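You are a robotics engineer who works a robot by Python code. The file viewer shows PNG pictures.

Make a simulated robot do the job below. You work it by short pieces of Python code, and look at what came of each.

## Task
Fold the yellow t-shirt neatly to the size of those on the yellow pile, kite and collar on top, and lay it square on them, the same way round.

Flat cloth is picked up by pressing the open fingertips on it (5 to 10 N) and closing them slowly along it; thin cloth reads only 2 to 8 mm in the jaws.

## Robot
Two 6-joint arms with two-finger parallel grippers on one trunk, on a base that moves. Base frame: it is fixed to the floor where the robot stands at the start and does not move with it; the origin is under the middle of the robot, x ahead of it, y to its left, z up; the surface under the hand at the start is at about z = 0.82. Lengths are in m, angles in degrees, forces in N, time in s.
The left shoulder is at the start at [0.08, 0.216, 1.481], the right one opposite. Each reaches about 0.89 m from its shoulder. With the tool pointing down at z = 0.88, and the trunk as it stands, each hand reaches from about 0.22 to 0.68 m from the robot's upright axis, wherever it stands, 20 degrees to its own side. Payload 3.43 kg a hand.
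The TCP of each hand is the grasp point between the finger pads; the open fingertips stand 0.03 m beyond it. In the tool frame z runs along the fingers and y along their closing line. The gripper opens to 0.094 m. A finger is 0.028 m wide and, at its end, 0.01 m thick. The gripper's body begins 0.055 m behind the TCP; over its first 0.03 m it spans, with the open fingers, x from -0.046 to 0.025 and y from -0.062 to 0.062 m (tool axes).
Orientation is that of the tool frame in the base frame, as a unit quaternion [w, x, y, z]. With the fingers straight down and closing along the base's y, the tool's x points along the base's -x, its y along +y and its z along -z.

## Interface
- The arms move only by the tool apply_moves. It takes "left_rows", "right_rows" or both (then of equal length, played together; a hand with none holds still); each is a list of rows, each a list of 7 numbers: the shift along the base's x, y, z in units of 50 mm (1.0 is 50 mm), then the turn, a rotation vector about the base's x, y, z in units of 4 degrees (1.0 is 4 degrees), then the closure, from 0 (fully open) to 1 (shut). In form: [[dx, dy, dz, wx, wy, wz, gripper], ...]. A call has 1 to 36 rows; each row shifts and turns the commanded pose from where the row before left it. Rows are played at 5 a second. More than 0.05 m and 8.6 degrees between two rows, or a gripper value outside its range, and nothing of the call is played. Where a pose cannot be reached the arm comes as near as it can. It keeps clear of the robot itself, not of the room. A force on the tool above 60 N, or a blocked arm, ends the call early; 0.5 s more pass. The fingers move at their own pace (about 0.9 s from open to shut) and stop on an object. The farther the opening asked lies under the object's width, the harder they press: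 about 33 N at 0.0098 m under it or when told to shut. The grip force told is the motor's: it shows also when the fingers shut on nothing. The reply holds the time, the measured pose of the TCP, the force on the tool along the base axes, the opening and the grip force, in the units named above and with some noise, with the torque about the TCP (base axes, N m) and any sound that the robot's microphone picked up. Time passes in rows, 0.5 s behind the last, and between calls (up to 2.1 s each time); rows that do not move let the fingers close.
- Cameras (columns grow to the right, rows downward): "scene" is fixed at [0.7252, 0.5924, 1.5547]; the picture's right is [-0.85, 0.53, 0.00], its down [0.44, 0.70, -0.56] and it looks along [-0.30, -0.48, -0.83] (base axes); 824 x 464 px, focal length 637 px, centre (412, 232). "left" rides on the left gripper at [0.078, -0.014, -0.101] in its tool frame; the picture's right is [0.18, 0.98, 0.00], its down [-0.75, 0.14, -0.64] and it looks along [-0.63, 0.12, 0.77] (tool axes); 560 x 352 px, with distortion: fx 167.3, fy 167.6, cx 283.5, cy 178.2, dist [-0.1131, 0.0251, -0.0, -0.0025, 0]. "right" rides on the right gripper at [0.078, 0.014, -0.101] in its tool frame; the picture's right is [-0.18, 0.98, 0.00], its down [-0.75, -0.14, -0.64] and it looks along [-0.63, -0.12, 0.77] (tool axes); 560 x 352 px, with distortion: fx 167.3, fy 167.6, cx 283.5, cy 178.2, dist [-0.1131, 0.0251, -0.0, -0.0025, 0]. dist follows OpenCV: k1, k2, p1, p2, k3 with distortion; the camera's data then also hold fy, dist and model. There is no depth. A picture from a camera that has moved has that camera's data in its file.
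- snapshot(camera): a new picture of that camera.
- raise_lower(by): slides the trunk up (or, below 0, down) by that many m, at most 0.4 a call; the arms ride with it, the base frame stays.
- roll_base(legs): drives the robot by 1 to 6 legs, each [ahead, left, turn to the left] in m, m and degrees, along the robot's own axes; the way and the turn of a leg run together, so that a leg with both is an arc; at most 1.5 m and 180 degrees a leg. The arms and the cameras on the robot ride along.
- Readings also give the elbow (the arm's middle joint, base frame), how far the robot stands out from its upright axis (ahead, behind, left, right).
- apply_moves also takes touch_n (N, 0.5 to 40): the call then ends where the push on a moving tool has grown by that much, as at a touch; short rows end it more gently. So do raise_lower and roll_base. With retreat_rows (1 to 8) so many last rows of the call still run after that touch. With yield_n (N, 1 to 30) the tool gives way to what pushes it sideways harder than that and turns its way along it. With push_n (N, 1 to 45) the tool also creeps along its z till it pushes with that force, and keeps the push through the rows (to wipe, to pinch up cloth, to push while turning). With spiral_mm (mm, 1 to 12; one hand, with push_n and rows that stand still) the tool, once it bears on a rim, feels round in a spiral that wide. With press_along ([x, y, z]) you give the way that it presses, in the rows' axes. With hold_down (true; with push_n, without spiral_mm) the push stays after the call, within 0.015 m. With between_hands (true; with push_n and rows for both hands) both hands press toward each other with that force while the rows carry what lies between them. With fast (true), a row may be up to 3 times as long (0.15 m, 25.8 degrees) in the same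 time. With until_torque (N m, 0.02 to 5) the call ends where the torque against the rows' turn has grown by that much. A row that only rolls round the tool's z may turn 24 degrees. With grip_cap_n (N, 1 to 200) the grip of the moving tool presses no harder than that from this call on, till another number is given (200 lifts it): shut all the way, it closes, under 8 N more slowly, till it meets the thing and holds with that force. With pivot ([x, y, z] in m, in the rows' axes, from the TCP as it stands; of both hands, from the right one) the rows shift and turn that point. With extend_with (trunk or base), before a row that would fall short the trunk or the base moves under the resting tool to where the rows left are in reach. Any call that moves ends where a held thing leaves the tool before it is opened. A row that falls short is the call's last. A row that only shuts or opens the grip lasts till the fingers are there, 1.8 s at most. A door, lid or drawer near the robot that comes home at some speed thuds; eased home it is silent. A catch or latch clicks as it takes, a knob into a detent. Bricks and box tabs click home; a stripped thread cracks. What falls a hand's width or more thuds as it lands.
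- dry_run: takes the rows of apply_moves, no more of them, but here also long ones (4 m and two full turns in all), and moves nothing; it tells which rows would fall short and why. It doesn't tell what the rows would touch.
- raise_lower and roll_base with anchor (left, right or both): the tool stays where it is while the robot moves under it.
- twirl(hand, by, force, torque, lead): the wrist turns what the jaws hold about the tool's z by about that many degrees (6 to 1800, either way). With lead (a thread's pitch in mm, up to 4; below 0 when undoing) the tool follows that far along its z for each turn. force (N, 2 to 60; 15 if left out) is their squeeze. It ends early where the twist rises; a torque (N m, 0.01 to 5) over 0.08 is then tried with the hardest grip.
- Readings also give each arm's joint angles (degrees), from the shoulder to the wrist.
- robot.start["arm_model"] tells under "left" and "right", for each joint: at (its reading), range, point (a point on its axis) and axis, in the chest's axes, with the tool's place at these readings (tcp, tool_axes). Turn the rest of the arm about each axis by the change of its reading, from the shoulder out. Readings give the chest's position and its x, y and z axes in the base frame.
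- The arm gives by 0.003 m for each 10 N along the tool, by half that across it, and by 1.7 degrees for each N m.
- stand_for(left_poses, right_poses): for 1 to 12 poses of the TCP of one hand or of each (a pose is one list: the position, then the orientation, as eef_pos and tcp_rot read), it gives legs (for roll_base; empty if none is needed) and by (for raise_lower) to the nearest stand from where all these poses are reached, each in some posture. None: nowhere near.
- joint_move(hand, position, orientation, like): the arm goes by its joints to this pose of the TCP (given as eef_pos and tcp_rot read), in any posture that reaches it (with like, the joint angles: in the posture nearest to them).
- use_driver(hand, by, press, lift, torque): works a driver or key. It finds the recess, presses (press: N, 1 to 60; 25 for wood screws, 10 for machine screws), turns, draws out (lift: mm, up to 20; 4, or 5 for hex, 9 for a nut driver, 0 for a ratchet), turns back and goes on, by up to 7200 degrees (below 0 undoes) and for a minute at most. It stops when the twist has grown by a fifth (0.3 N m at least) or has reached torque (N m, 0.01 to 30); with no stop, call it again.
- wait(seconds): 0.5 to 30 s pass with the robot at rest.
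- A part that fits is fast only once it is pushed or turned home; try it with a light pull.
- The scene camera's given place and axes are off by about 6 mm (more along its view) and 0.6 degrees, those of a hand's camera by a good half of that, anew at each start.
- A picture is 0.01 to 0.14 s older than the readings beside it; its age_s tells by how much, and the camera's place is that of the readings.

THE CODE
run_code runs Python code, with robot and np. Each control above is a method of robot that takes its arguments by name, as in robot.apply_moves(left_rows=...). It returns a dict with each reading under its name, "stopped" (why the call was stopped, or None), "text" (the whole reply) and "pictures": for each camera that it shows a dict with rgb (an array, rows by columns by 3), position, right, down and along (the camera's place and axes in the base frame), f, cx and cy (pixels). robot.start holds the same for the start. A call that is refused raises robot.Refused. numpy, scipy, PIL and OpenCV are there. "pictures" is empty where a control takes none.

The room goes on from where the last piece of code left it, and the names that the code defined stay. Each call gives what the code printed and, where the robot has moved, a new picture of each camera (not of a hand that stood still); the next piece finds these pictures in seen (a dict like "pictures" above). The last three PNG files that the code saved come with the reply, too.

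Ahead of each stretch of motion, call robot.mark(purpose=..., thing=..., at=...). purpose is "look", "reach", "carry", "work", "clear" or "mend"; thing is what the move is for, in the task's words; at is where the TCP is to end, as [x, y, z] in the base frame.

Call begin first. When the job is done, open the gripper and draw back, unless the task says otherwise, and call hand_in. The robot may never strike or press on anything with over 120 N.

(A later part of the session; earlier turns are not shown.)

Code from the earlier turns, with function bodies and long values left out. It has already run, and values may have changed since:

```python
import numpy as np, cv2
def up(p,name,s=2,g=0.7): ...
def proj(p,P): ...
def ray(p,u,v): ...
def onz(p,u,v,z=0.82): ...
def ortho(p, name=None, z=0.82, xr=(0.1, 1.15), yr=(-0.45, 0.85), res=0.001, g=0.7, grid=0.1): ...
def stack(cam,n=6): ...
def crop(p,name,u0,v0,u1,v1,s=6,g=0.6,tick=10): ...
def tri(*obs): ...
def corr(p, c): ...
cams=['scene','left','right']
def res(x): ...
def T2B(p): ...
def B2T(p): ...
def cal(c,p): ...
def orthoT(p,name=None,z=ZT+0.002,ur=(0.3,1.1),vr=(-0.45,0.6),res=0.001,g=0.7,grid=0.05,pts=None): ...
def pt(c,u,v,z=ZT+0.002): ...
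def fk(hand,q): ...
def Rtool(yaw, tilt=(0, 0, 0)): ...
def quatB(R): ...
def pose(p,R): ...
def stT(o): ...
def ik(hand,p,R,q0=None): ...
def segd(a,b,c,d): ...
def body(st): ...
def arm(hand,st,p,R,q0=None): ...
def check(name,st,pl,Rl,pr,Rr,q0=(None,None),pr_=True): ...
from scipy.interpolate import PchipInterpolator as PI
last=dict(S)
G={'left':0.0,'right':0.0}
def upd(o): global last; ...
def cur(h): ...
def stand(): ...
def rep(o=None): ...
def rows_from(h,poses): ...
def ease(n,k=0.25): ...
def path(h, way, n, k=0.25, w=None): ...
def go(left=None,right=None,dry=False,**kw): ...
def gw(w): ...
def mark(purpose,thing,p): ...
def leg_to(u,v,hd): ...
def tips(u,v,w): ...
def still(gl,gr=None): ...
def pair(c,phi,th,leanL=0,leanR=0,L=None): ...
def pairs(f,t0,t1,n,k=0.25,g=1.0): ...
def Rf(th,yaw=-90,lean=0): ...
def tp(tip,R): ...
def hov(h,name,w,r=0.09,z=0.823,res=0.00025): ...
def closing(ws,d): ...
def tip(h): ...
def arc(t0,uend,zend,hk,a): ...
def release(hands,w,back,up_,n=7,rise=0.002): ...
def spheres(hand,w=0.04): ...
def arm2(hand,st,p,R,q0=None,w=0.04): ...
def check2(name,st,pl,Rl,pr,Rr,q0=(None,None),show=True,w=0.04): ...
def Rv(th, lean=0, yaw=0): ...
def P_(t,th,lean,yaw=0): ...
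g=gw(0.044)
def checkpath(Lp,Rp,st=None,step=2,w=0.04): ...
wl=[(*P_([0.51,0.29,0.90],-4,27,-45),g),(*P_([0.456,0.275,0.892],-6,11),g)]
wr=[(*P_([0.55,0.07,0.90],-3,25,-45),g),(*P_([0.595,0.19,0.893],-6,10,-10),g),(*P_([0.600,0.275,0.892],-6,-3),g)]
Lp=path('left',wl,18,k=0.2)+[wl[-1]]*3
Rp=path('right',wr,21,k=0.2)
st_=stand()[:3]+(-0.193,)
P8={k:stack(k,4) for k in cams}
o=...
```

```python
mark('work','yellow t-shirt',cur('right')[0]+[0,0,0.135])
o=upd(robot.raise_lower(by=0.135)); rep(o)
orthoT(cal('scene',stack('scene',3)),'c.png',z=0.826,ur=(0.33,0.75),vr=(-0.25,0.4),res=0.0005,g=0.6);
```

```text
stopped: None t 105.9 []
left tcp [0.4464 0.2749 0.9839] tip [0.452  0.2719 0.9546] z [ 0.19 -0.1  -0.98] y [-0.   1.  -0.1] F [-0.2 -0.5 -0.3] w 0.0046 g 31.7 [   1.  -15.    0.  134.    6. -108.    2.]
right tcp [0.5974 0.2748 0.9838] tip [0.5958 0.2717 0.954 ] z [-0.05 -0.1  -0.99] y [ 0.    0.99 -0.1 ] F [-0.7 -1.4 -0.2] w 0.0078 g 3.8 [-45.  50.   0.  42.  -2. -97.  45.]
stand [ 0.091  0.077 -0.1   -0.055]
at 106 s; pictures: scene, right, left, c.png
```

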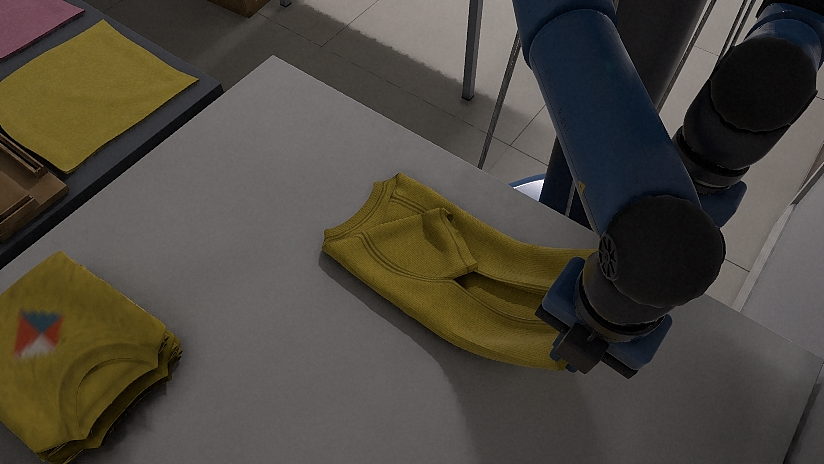

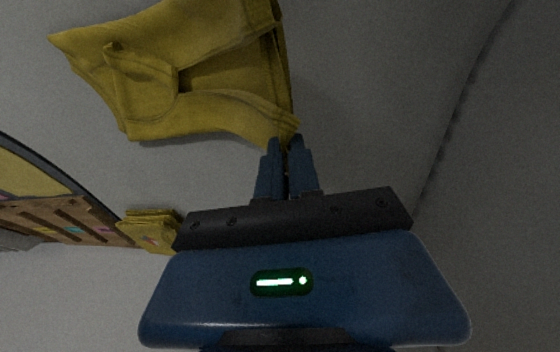

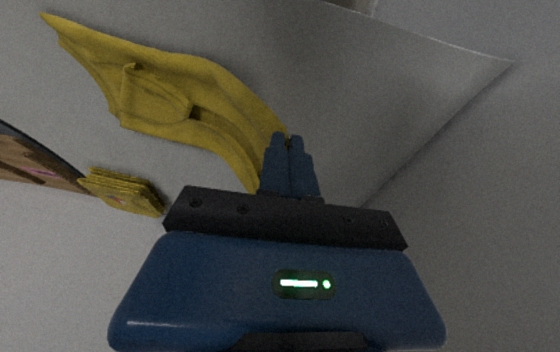

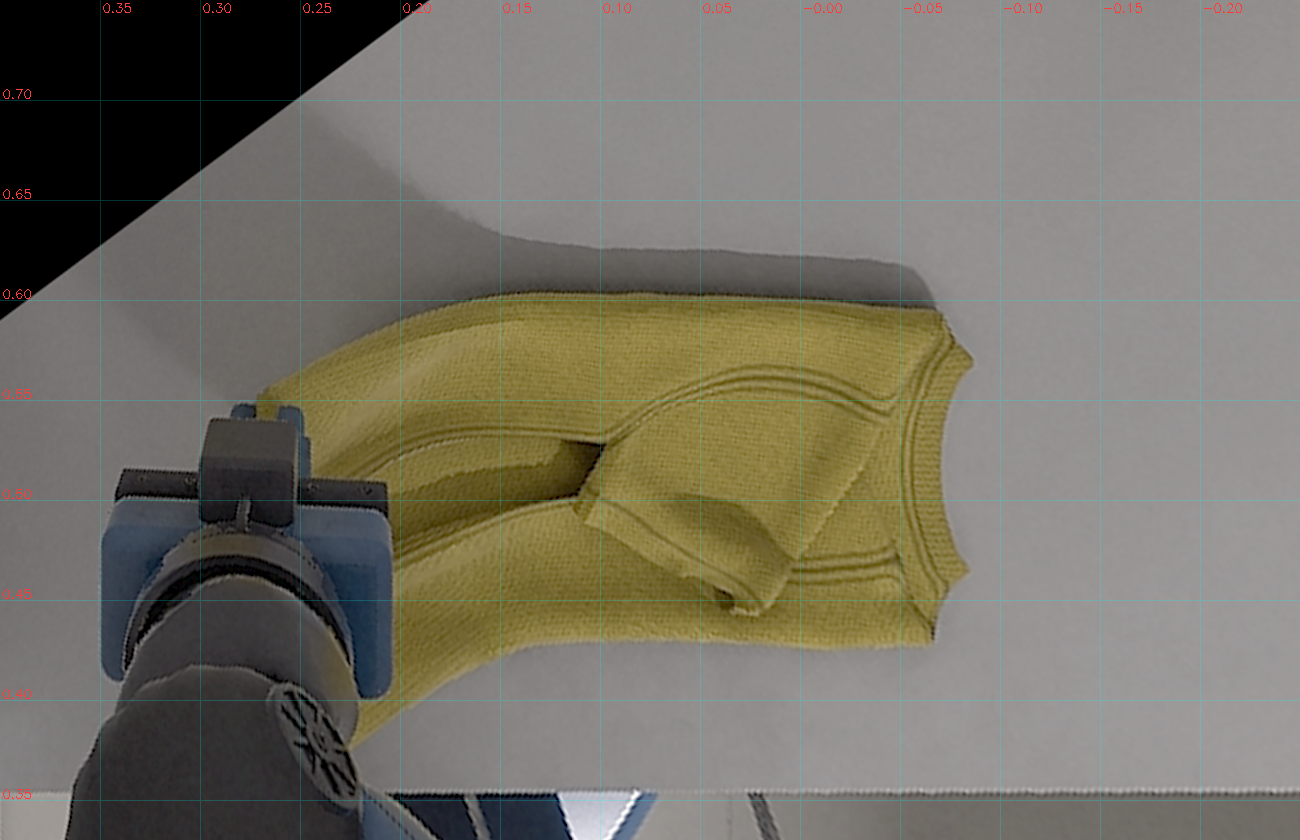

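```python
# columns: v, z, u near, u far, tilt near, tilt far, lean near, lean far
K=np.array([[0.272,0.954,0.452,0.596,-6,-6,11,-3],
            [0.215,0.980,0.451,0.595,-5,0,17,3],
            [0.14,0.985,0.449,0.593,-3,12,21,7],
            [0.06,0.955,0.447,0.591,1,28,18,3],
            [0.0,0.90,0.445,0.589,5,40,14,-1],
            [-0.030,0.851,0.444,0.588,8,45,12,-3]])
ts=np.r_[0,np.cumsum(np.linalg.norm(np.diff(K[:,:2],axis=0),axis=1))]; fK=PI(ts,K)
def foldpath(t0,t1,n,k=0.2):
    Lp=[];Rp=[]
    for s_ in ease(n,k):
        v,z,un,uf,tn,tf,ln,lf=fK(t0+(t1-t0)*s_)
        Lp.append((*P_([un,v,z],tn,ln),1.0)); Rp.append((*P_([uf,v,z+0.003*s_],tf,lf),1.0))
    return Lp,Rp
Lp,Rp=foldpath(0,ts[-1],26)
checkpath(Lp,Rp,step=2,w=0.01); go(left=Lp,right=Rp,dry=True)
```

```text
0        eL 0.000 eR 0.000 gap 0.019 body 0.044 zmin 1.021 umax 0.653 [   1.  -16.  134.    6. -107.    2.] [-45.  49.  43.  -2. -98.  45.]
2        eL 0.000 eR 0.000 gap 0.018 body 0.045 zmin 1.030 umax 0.648 [  -2.  -16.  135.    5. -106.    5.] [ -44.   45.   53.   -3. -102.   44.]
4        eL 0.000 eR 0.000 gap 0.015 body 0.048 zmin 1.043 umax 0.643 [  -9.  -17.  138.    3. -105.   11.] [ -43.   38.   67.   -3. -106.   42.]
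6        eL 0.000 eR 0.000 gap 0.012 body 0.052 zmin 1.049 umax 0.638 [ -19.  -17.  139.   -2. -103.   19.] [ -39.   31.   81.   -1. -107.   39.]
8        eL 0.000 eR 0.000 gap 0.012 body 0.058 zmin 1.051 umax 0.634 [ -29.  -16.  138.   -7. -102.   27.] [ -35.   24.   92.    3. -107.   36.]
10       eL 0.000 eR 0.000 gap 0.015 body 0.062 zmin 1.040 umax 0.632 [ -38.  -13.  135.  -11. -104.   34.] [ -29.   19.   99.    9. -105.   33.]
12       eL 0.000 eR 0.000 gap 0.021 body 0.056 zmin 1.031 umax 0.633 [ -44.   -9.  130.  -13. -106.   39.] [ -22.   15.  102.   17. -103.   28.]
14       eL 0.000 eR 0.000 gap 0.030 body 0.048 zmin 1.006 umax 0.636 [ -48.   -4.  123.  -15. -106.   43.] [ -14.   12.  101.   26. -101.   22.]
16       eL 0.000 eR 0.000 gap 0.036 body 0.041 zmin 0.979 umax 0.638 [ -52.   -1.  116.  -15. -106.   46.] [  -7.   11.   97.   33. -100.   16.]
18       eL 0.000 eR 0.000 gap 0.036 body 0.037 zmin 0.945 umax 0.640 [ -54.    3.  108.  -15. -104.   49.] [ -1.  10.  91.  38. -99.   8.]
20       eL 0.000 eR 0.000 gap 0.035 body 0.031 zmin 0.912 umax 0.642 [ -56.    6.   99.  -15. -102.   52.] [  3.  11.  84.  42. -97.   1.]
22       eL 0.000 eR 0.000 gap 0.024 body 0.025 zmin 0.885 umax 0.644 [-57.   9.  92. -15. -99.  54.] [  6.  12.  76.  44. -96.  -5.]
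24       eL 0.000 eR 0.000 gap 0.018 body 0.022 zmin 0.871 umax 0.645 [-57.  10.  88. -14. -97.  55.] [  7.  13.  73.  44. -95.  -8.]
25       eL 0.000 eR 0.000 gap 0.017 body 0.022 zmin 0.869 umax 0.645 [-58.  10.  87. -14. -97.  55.] [  7.  13.  72.  44. -95.  -8.]
DRY [(np.float64(0.37), np.float64(1.5)), (np.float64(0.4), np.float64(3.5))] left hand would fall short: row 24, 25 (row 24: the arm would meet the robot's body; short by 0.003 m and 0.0 degrees; no clear posture reaches the last pose from here; it does with the base -0.071 m ahead and 0.071 to the left; it does with the tool turned by [-14.0, -5.0, -3.0] degrees about the base axes; with extend_with the robot looks for a place from which the rows are in reach)
at 106 s; pictures: scene
```

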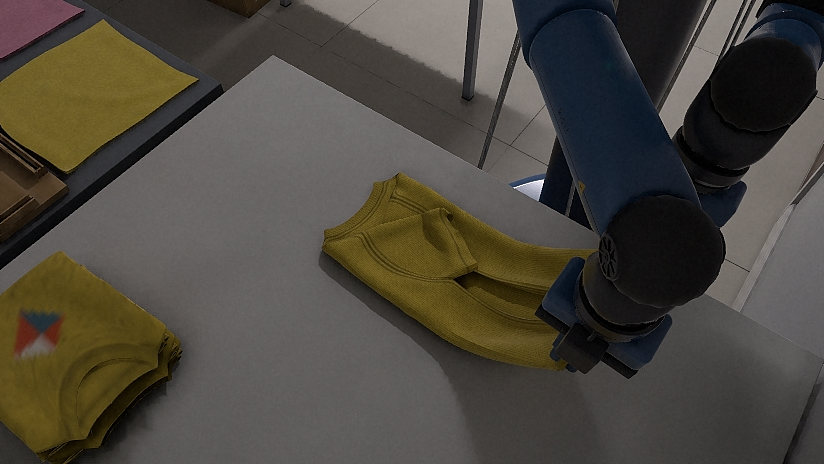

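```python
K[3,4],K[3,6]=-1,17; K[4,4],K[4,6]=2,10; K[5,4],K[5,6]=4,5
fK=PI(ts,K)
Lp,Rp=foldpath(0,ts[-1],26)
checkpath(Lp[16:],Rp[16:],step=3,w=0.01); go(left=Lp,right=Rp,dry=True)
if 'every row' in robot.dry_run(left_rows=rows_from('left',Lp),right_rows=rows_from('right',Rp))['text']:
    Lp,Rp=foldpath(0,ts[-1]-0.04,22)
    mark('work','yellow t-shirt',P_([0.588,-0.03,0.854],45,-3)[0])
    o=go(left=Lp,right=Rp)
    P10={k:stack(k,3) for k in cams}
    crop(P10['left'],'a.png',120,40,460,220,4,0.45); crop(P10['right'],'b.png',120,0,460,220,4,0.45); orthoT(cal('scene',P10['scene']),'c.png',z=0.826,ur=(0.33,0.75),vr=(-0.25,0.4),res=0.0005,g=0.6)
```

```text
0        eL 0.000 eR 0.000 gap 0.033 body 0.045 zmin 0.979 umax 0.638 [ -50.   -1.  117.  -12. -105.   46.] [  -7.   11.   97.   33. -100.   16.]
3        eL 0.000 eR 0.000 gap 0.034 body 0.038 zmin 0.929 umax 0.641 [ -52.    5.  104.   -9. -103.   49.] [  1.  11.  87.  40. -98.   4.]
6        eL 0.000 eR 0.000 gap 0.034 body 0.031 zmin 0.885 umax 0.644 [ -53.    9.   92.   -7. -100.   52.] [  6.  12.  76.  44. -96.  -5.]
9        eL 0.000 eR 0.000 gap 0.034 body 0.029 zmin 0.869 umax 0.645 [-53.  10.  88.  -6. -98.  52.] [  7.  13.  72.  44. -95.  -8.]
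DRY [(np.float64(0.36), np.float64(1.8)), (np.float64(0.4), np.float64(3.5))] every row is in reach
stopped: None t 111.0 []
left tcp [ 0.4402 -0.0119  0.9163] tip [ 0.4446 -0.0107  0.8866] z [ 0.15  0.04 -0.99] y [0.   1.   0.04] F [ 0.6 -0.6  0.2] w 0.0046 g 31.2 [ -52.    6.    0.   99.   -8. -102.   50.]
right tcp [ 0.5899 -0.0304  0.9126] tip [ 0.5889 -0.0105  0.8902] z [-0.03  0.66 -0.75] y [0.   0.75 0.66] F [-1.4 -0.6  0.6] w 0.0078 g 3.5 [  3.  12.   0.  83.  42. -98.   0.]
stand [ 0.091  0.077 -0.1   -0.055]
at 111 s; pictures: scene, right, left, a.png, b.png, c.png
```

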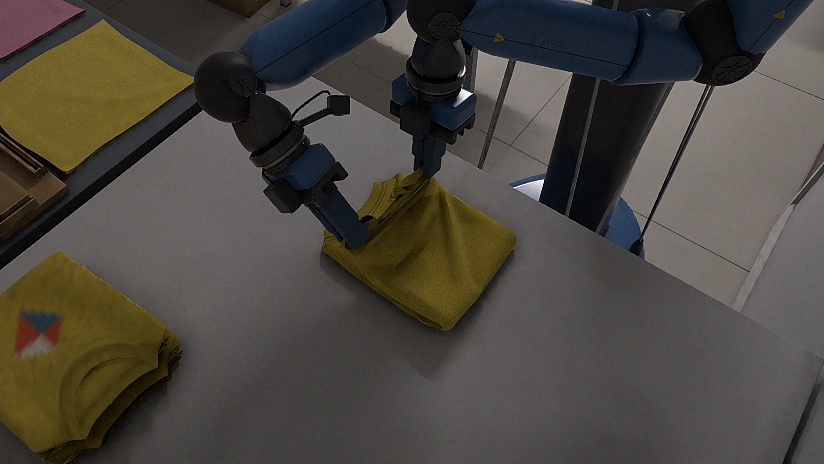

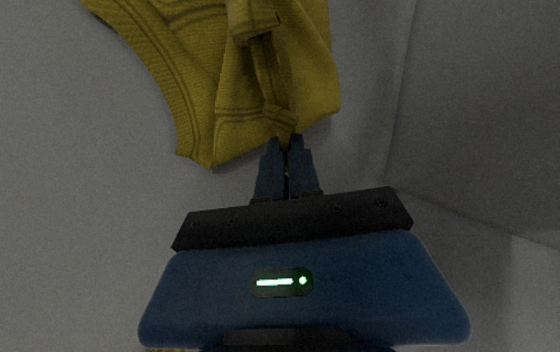

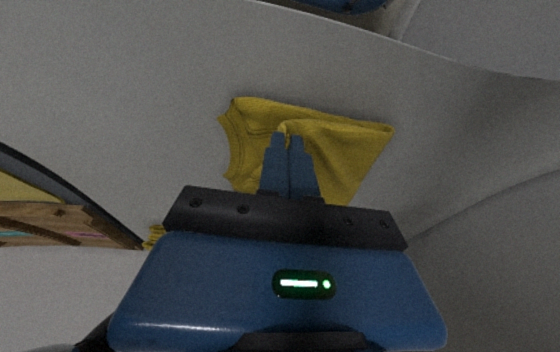

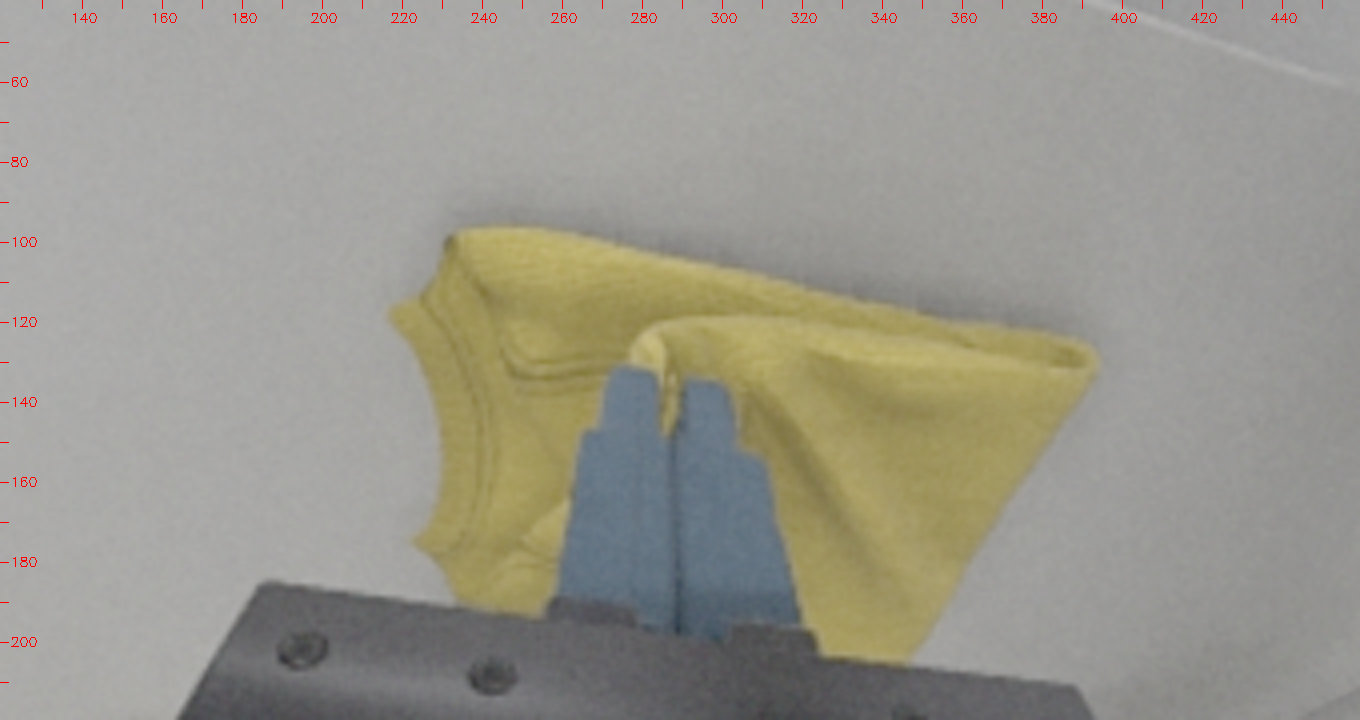

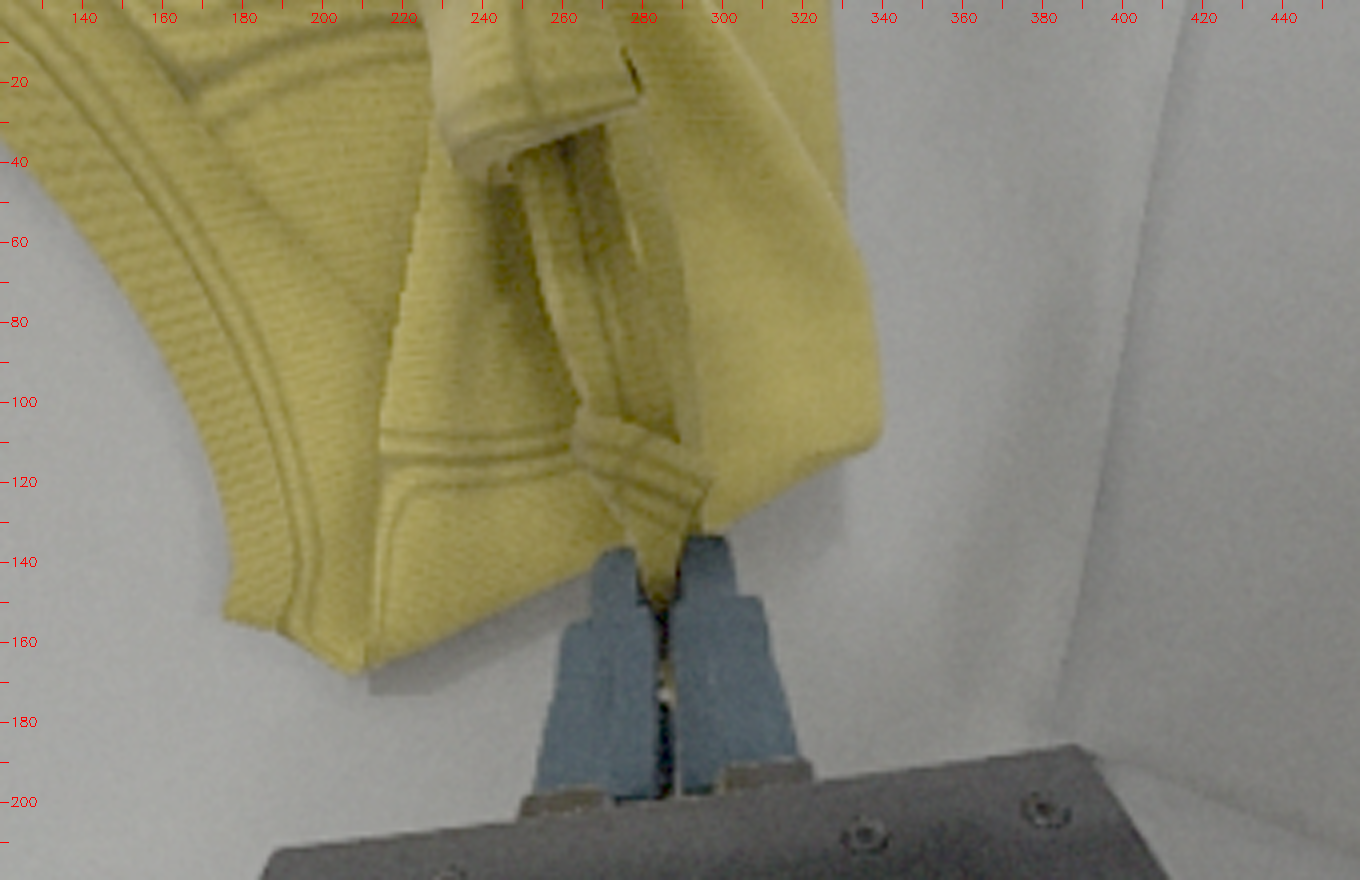

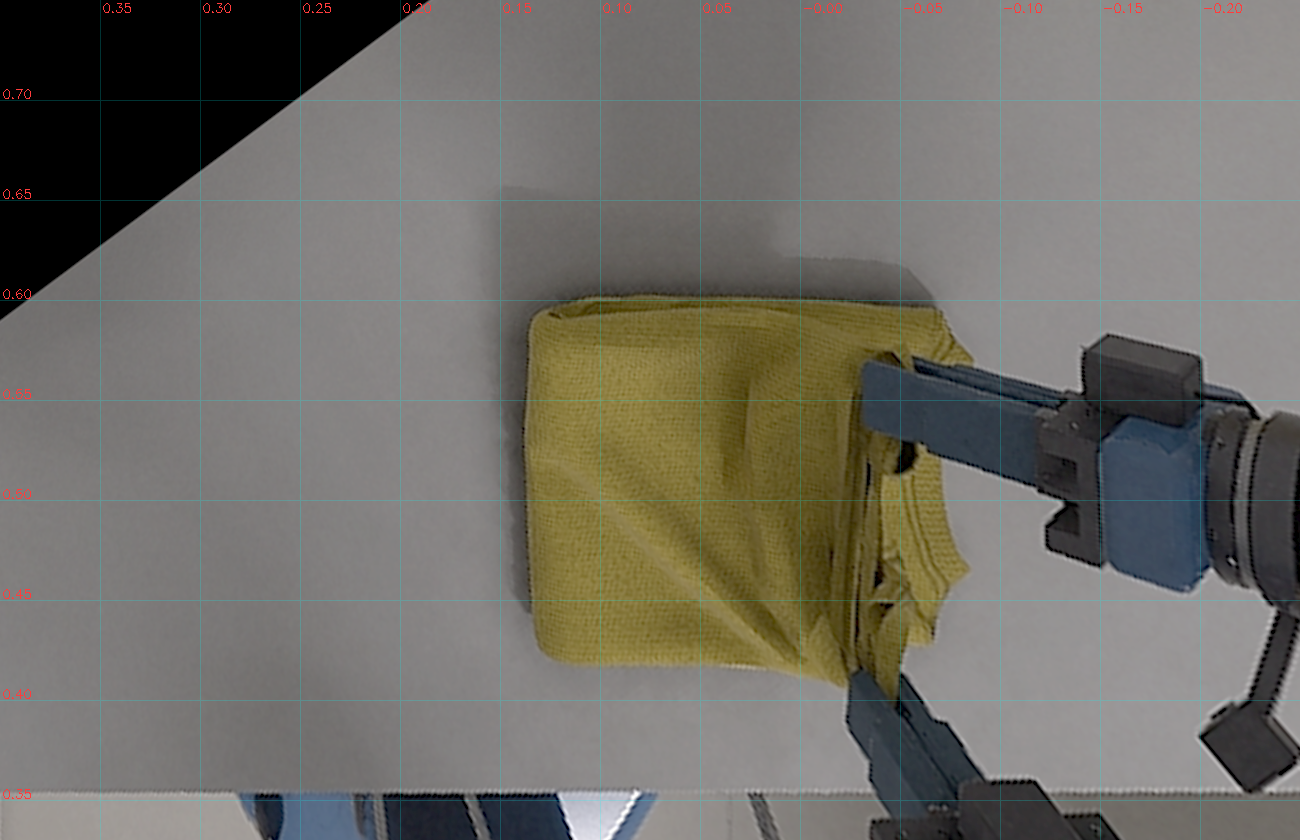

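```python
mark('work','yellow t-shirt',P_([0.588,-0.026,0.857],45,-3)[0])
Lp=path('left',[(*P_([0.444,-0.021,0.854],6,5),1.0)],5,k=0.4); Rp=path('right',[(*P_([0.588,-0.026,0.857],45,-3),1.0)],5,k=0.4)
o=go(left=Lp,right=Rp)
if o and o['stopped'] is None:
    mark('clear','yellow t-shirt',cur('right')[0])
    o=upd(robot.apply_moves(left_rows=still([gw(0.044)]),right_rows=still([gw(0.024)]))); G['left']=gw(0.044); G['right']=gw(0.024); rep(o)
    P11={k:stack(k,3) for k in cams}
    crop(P11['left'],'a.png',160,60,460,220,4,0.45); crop(P11['right'],'b.png',120,0,460,220,4,0.45); crop(P11['scene'],'c.png',300,130,540,350,5,0.55)
```

```text
stopped: None t 112.4 []
left tcp [ 0.4416 -0.0239  0.8844] tip [ 0.4444 -0.0208  0.8547] z [ 0.09  0.1  -0.99] y [0.   0.99 0.1 ] F [ 2.3 -0.1  2.5] w 0.0044 g 31.4 [ -53.   10.    0.   89.   -8. -100.   52.]
right tcp [ 0.5898 -0.0473  0.8779] tip [ 0.5884 -0.0261  0.8567] z [-0.05  0.71 -0.71] y [-0.    0.71  0.71] F [-0.8 -3.2  2.2] w 0.0078 g 3.9 [  7.  13.   0.  73.  44. -95.  -8.]
stand [ 0.091  0.077 -0.1   -0.055]
stopped: None t 113.4 []
left tcp [ 0.4409 -0.0244  0.884 ] tip [ 0.4436 -0.0214  0.8543] z [ 0.09  0.1  -0.99] y [0.   0.99 0.1 ] F [3.2 1.2 0.8] w 0.0435 g 0.1 [ -53.   10.    0.   88.   -8. -100.   52.]
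right tcp [ 0.5902 -0.0474  0.8777] tip [ 0.5887 -0.0262  0.8565] z [-0.05  0.71 -0.71] y [-0.01  0.71  0.71] F [-0.5 -3.   2.5] w 0.0237 g 0.0 [  7.  14.   0.  72.  44. -95.  -8.]
stand [ 0.091  0.077 -0.1   -0.055]
at 114 s; pictures: scene, right, left, a.png, b.png, c.png
```

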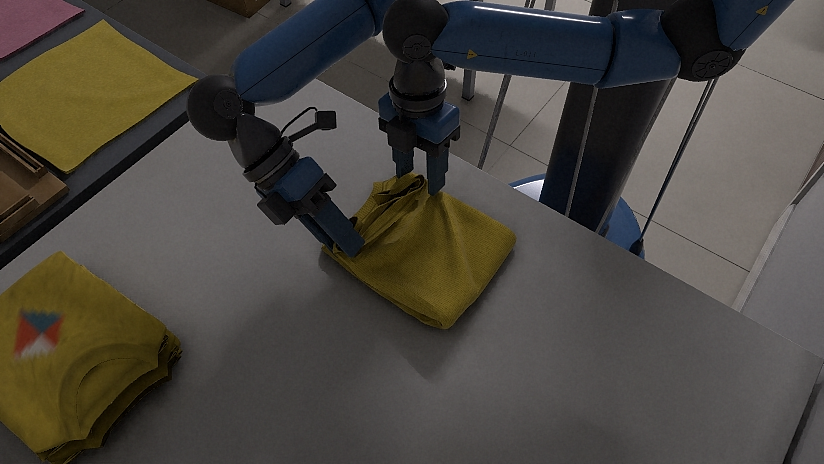

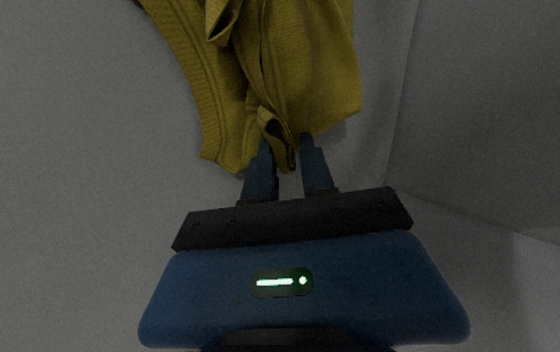

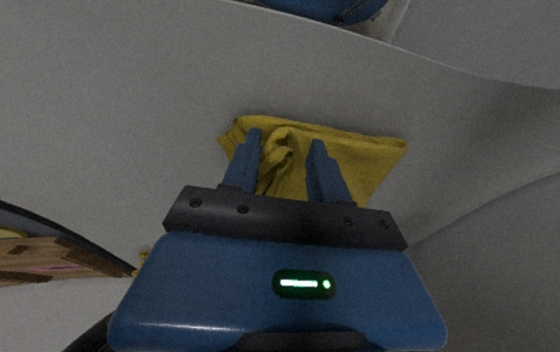

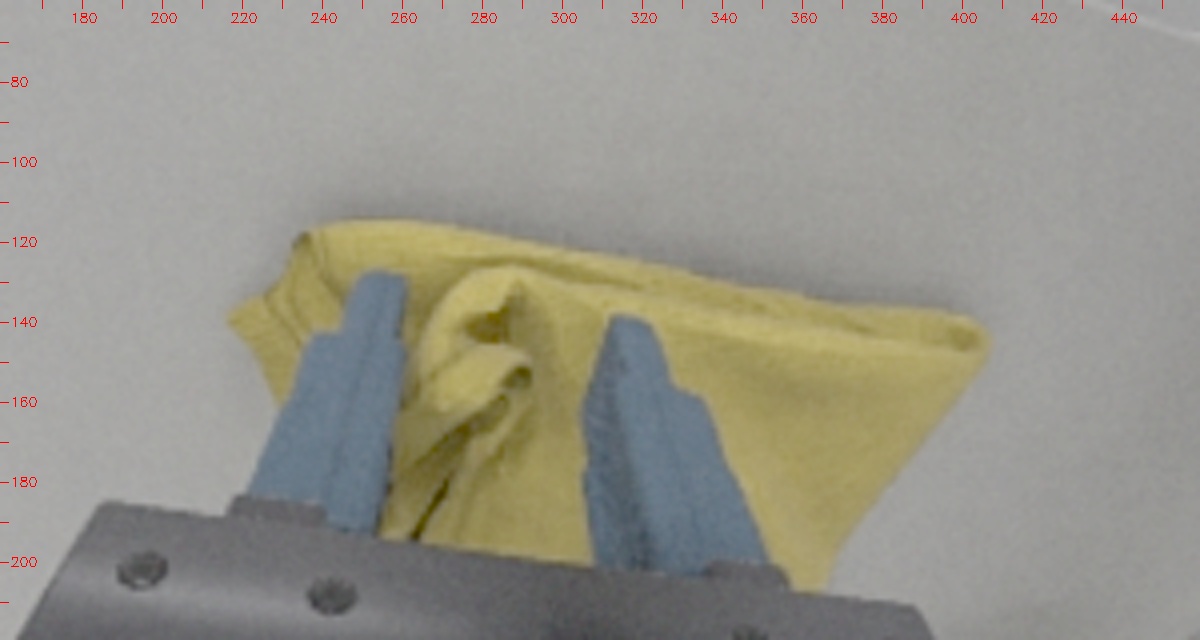

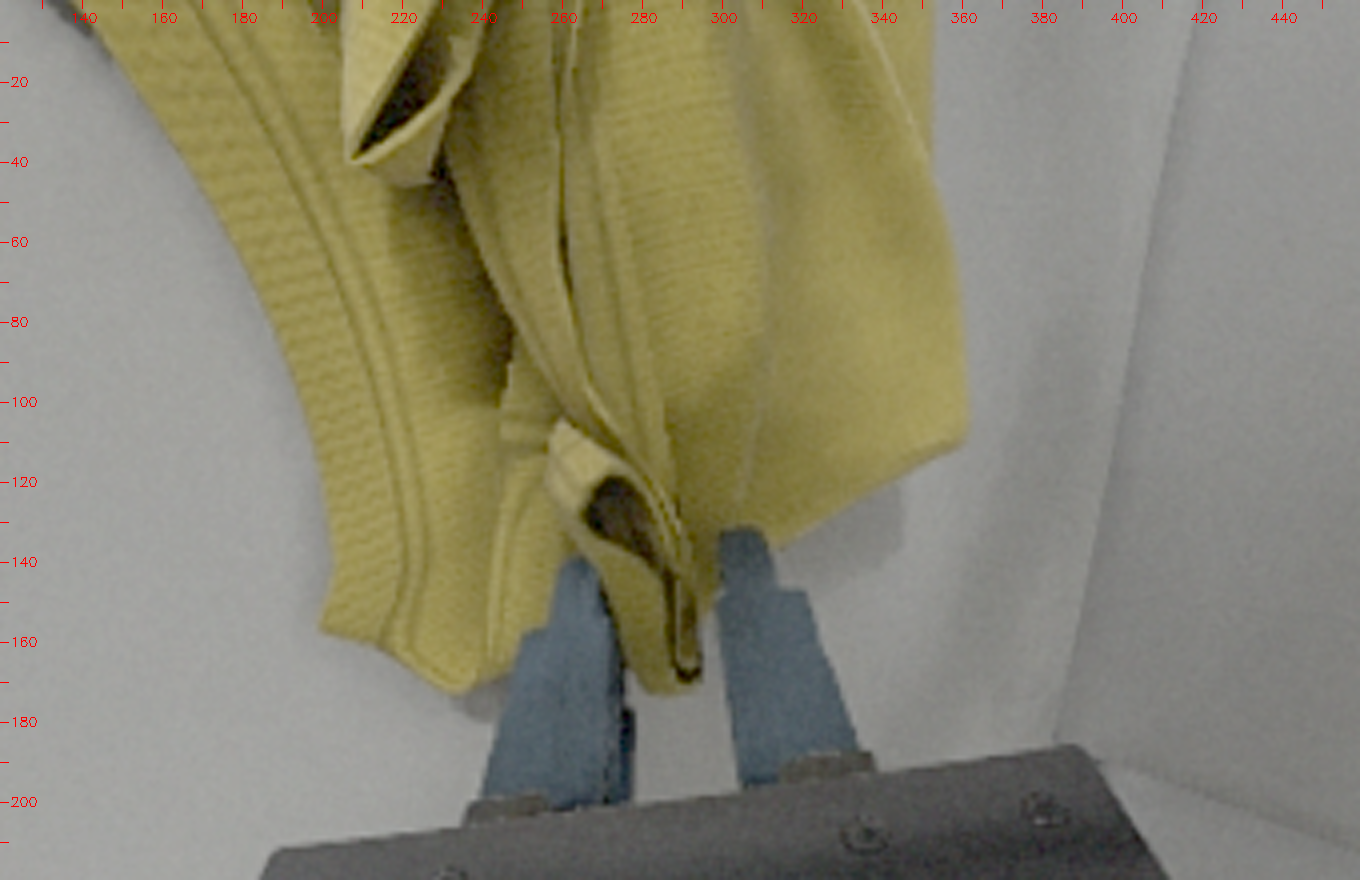

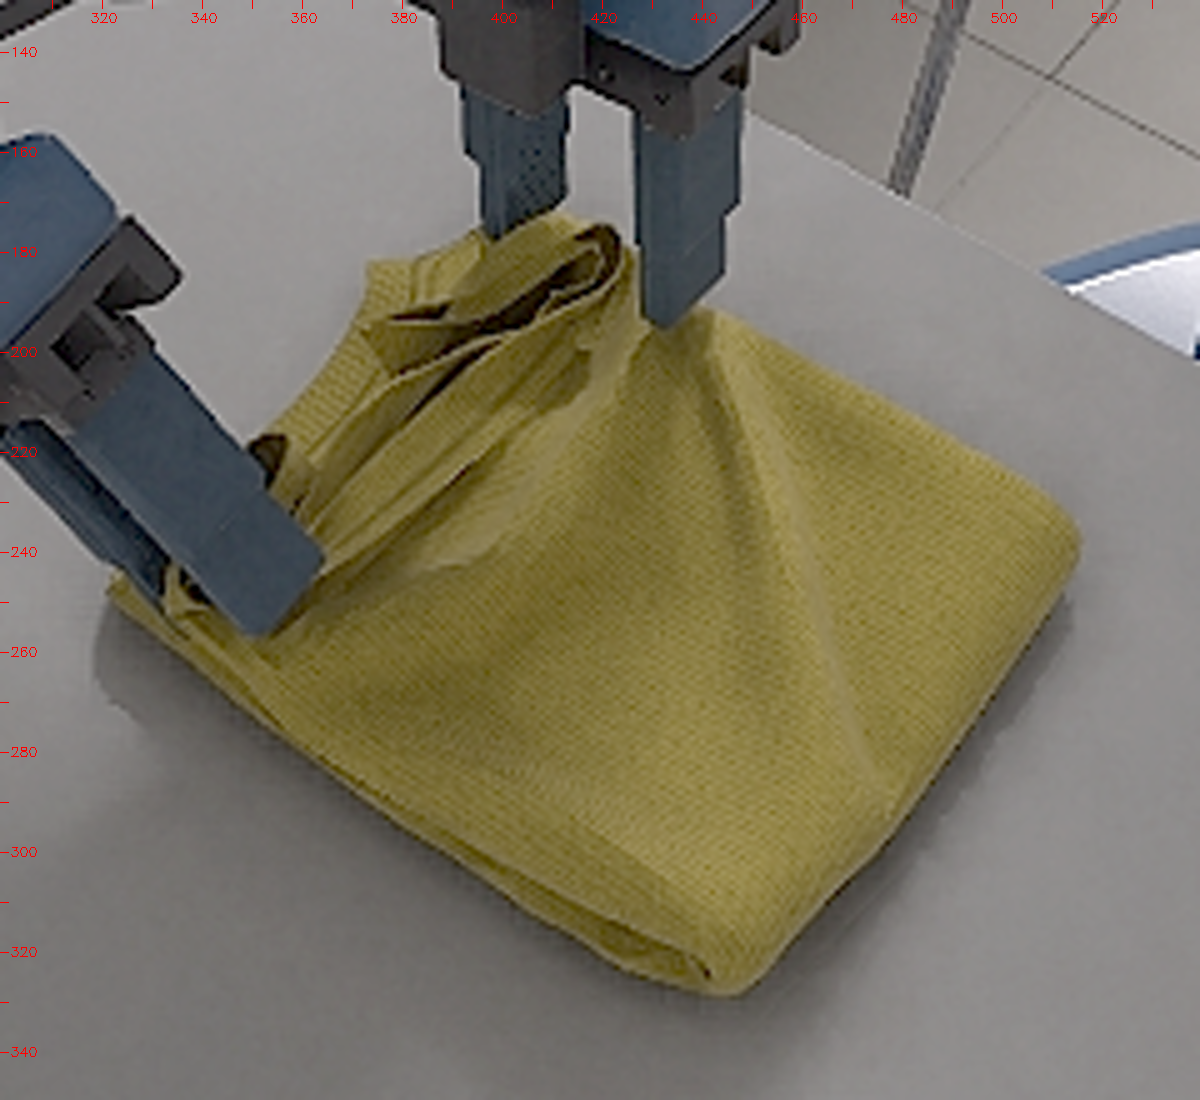

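```python
gL,gR=G['left'],G['right']
wl=[(*P_([0.445,-0.05,0.853],-2,5),gL),(*P_([0.447,-0.088,0.853],-14,5),gL),(*P_([0.45,-0.092,0.885],-18,8),gL),(*P_([0.465,-0.04,0.94],-18,14),gL)]
wr=[(*P_([0.588,-0.055,0.852],45,-3),gR),(*P_([0.588,-0.098,0.846],45,-3),gR),(*P_([0.588,-0.135,0.865],42,0),gR),(*P_([0.575,-0.19,0.915],32,8),gR)]
w=[0.03,0.04,0.032,0.05]
Lp=path('left',wl,16,w=w,k=0.2); Rp=path('right',wr,16,w=w,k=0.2)
checkpath(Lp,Rp,step=2,w=0.044); go(left=Lp,right=Rp,dry=True)
```

```text
0        eL 0.000 eR 0.000 gap 0.036 body 0.029 zmin 0.872 umax 0.646 [ -53.   10.   88.   -7. -100.   52.] [  7.  13.  73.  44. -95.  -8.]
2        eL 0.000 eR 0.000 gap 0.038 body 0.030 zmin 0.869 umax 0.645 [-53.  10.  89.  -5. -97.  52.] [  9.  14.  72.  44. -96. -10.]
4        eL 0.000 eR 0.000 gap 0.044 body 0.031 zmin 0.866 umax 0.645 [-53.  10.  89.  -1. -91.  53.] [ 12.  15.  70.  43. -97. -13.]
6        eL 0.000 eR 0.000 gap 0.054 body 0.032 zmin 0.862 umax 0.645 [-52.   9.  89.   4. -85.  53.] [ 15.  16.  67.  42. -99. -16.]
8        eL 0.000 eR 0.000 gap 0.066 body 0.034 zmin 0.872 umax 0.641 [-52.   8.  93.   5. -83.  53.] [  18.   15.   70.   41. -100.  -17.]
10       eL 0.000 eR 0.000 gap 0.068 body 0.035 zmin 0.897 umax 0.635 [-52.   6.  98.   4. -85.  54.] [  21.   14.   77.   39. -103.  -16.]
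12       eL 0.000 eR 0.000 gap 0.084 body 0.041 zmin 0.927 umax 0.623 [-50.   4. 106.   2. -88.  52.] [  23.   11.   87.   36. -105.  -14.]
14       eL 0.000 eR 0.000 gap 0.104 body 0.047 zmin 0.949 umax 0.613 [-48.   2. 111.   1. -91.  51.] [  25.    9.   94.   34. -107.  -14.]
15       eL 0.000 eR 0.000 gap 0.107 body 0.047 zmin 0.952 umax 0.612 [-48.   2. 112.   1. -91.  50.] [  25.    9.   95.   34. -107.  -14.]
DRY [(np.float64(0.39), np.float64(3.6)), (np.float64(0.36), np.float64(3.0))] every row is in reach
at 114 s; pictures: scene
```

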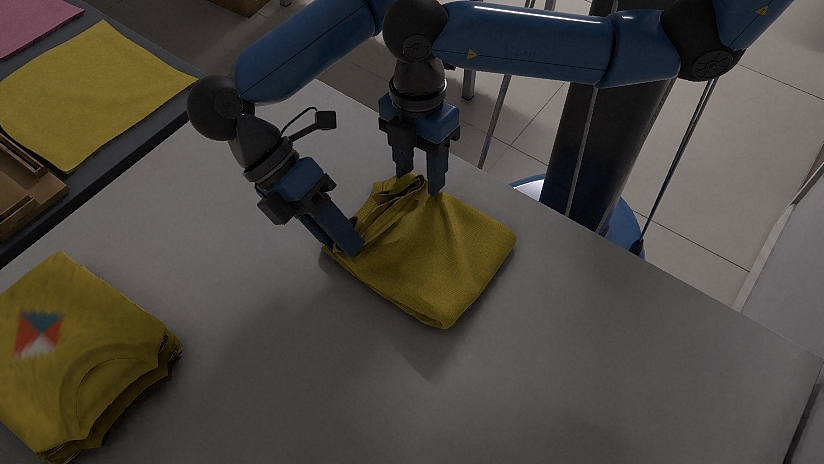

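```python
mark('clear','yellow t-shirt',Rp[-1][0])
o=go(left=Lp,right=Rp)
P12={k:stack(k,4) for k in cams}
crop(P12['left'],'a.png',160,40,460,220,4,0.45); crop(P12['scene'],'b.png',300,130,540,350,5,0.55); orthoT(cal('scene',P12['scene']),'c.png',z=0.83,ur=(0.36,0.68),vr=(-0.16,0.2),res=0.0003,g=0.6,grid=0.02);
```

```text
stopped: None t 117.0 []
left tcp [ 0.4578 -0.0305  0.9681] tip [ 0.465  -0.0394  0.9404] z [ 0.24 -0.3  -0.92] y [ 0.    0.95 -0.31] F [ 0.   1.3 -1.9] w 0.0435 g 0.0 [-47.   2.   0. 112.   1. -91.  50.]
right tcp [ 0.5706 -0.2054  0.94  ] tip [ 0.5748 -0.1897  0.9148] z [ 0.14  0.52 -0.84] y [0.   0.85 0.53] F [ 1.1 -2.1  0.2] w 0.0237 g 0.1 [  25.    9.    0.   94.   34. -107.  -14.]
stand [ 0.091  0.077 -0.1   -0.055]
at 117 s; pictures: scene, right, left, a.png, b.png, c.png
```

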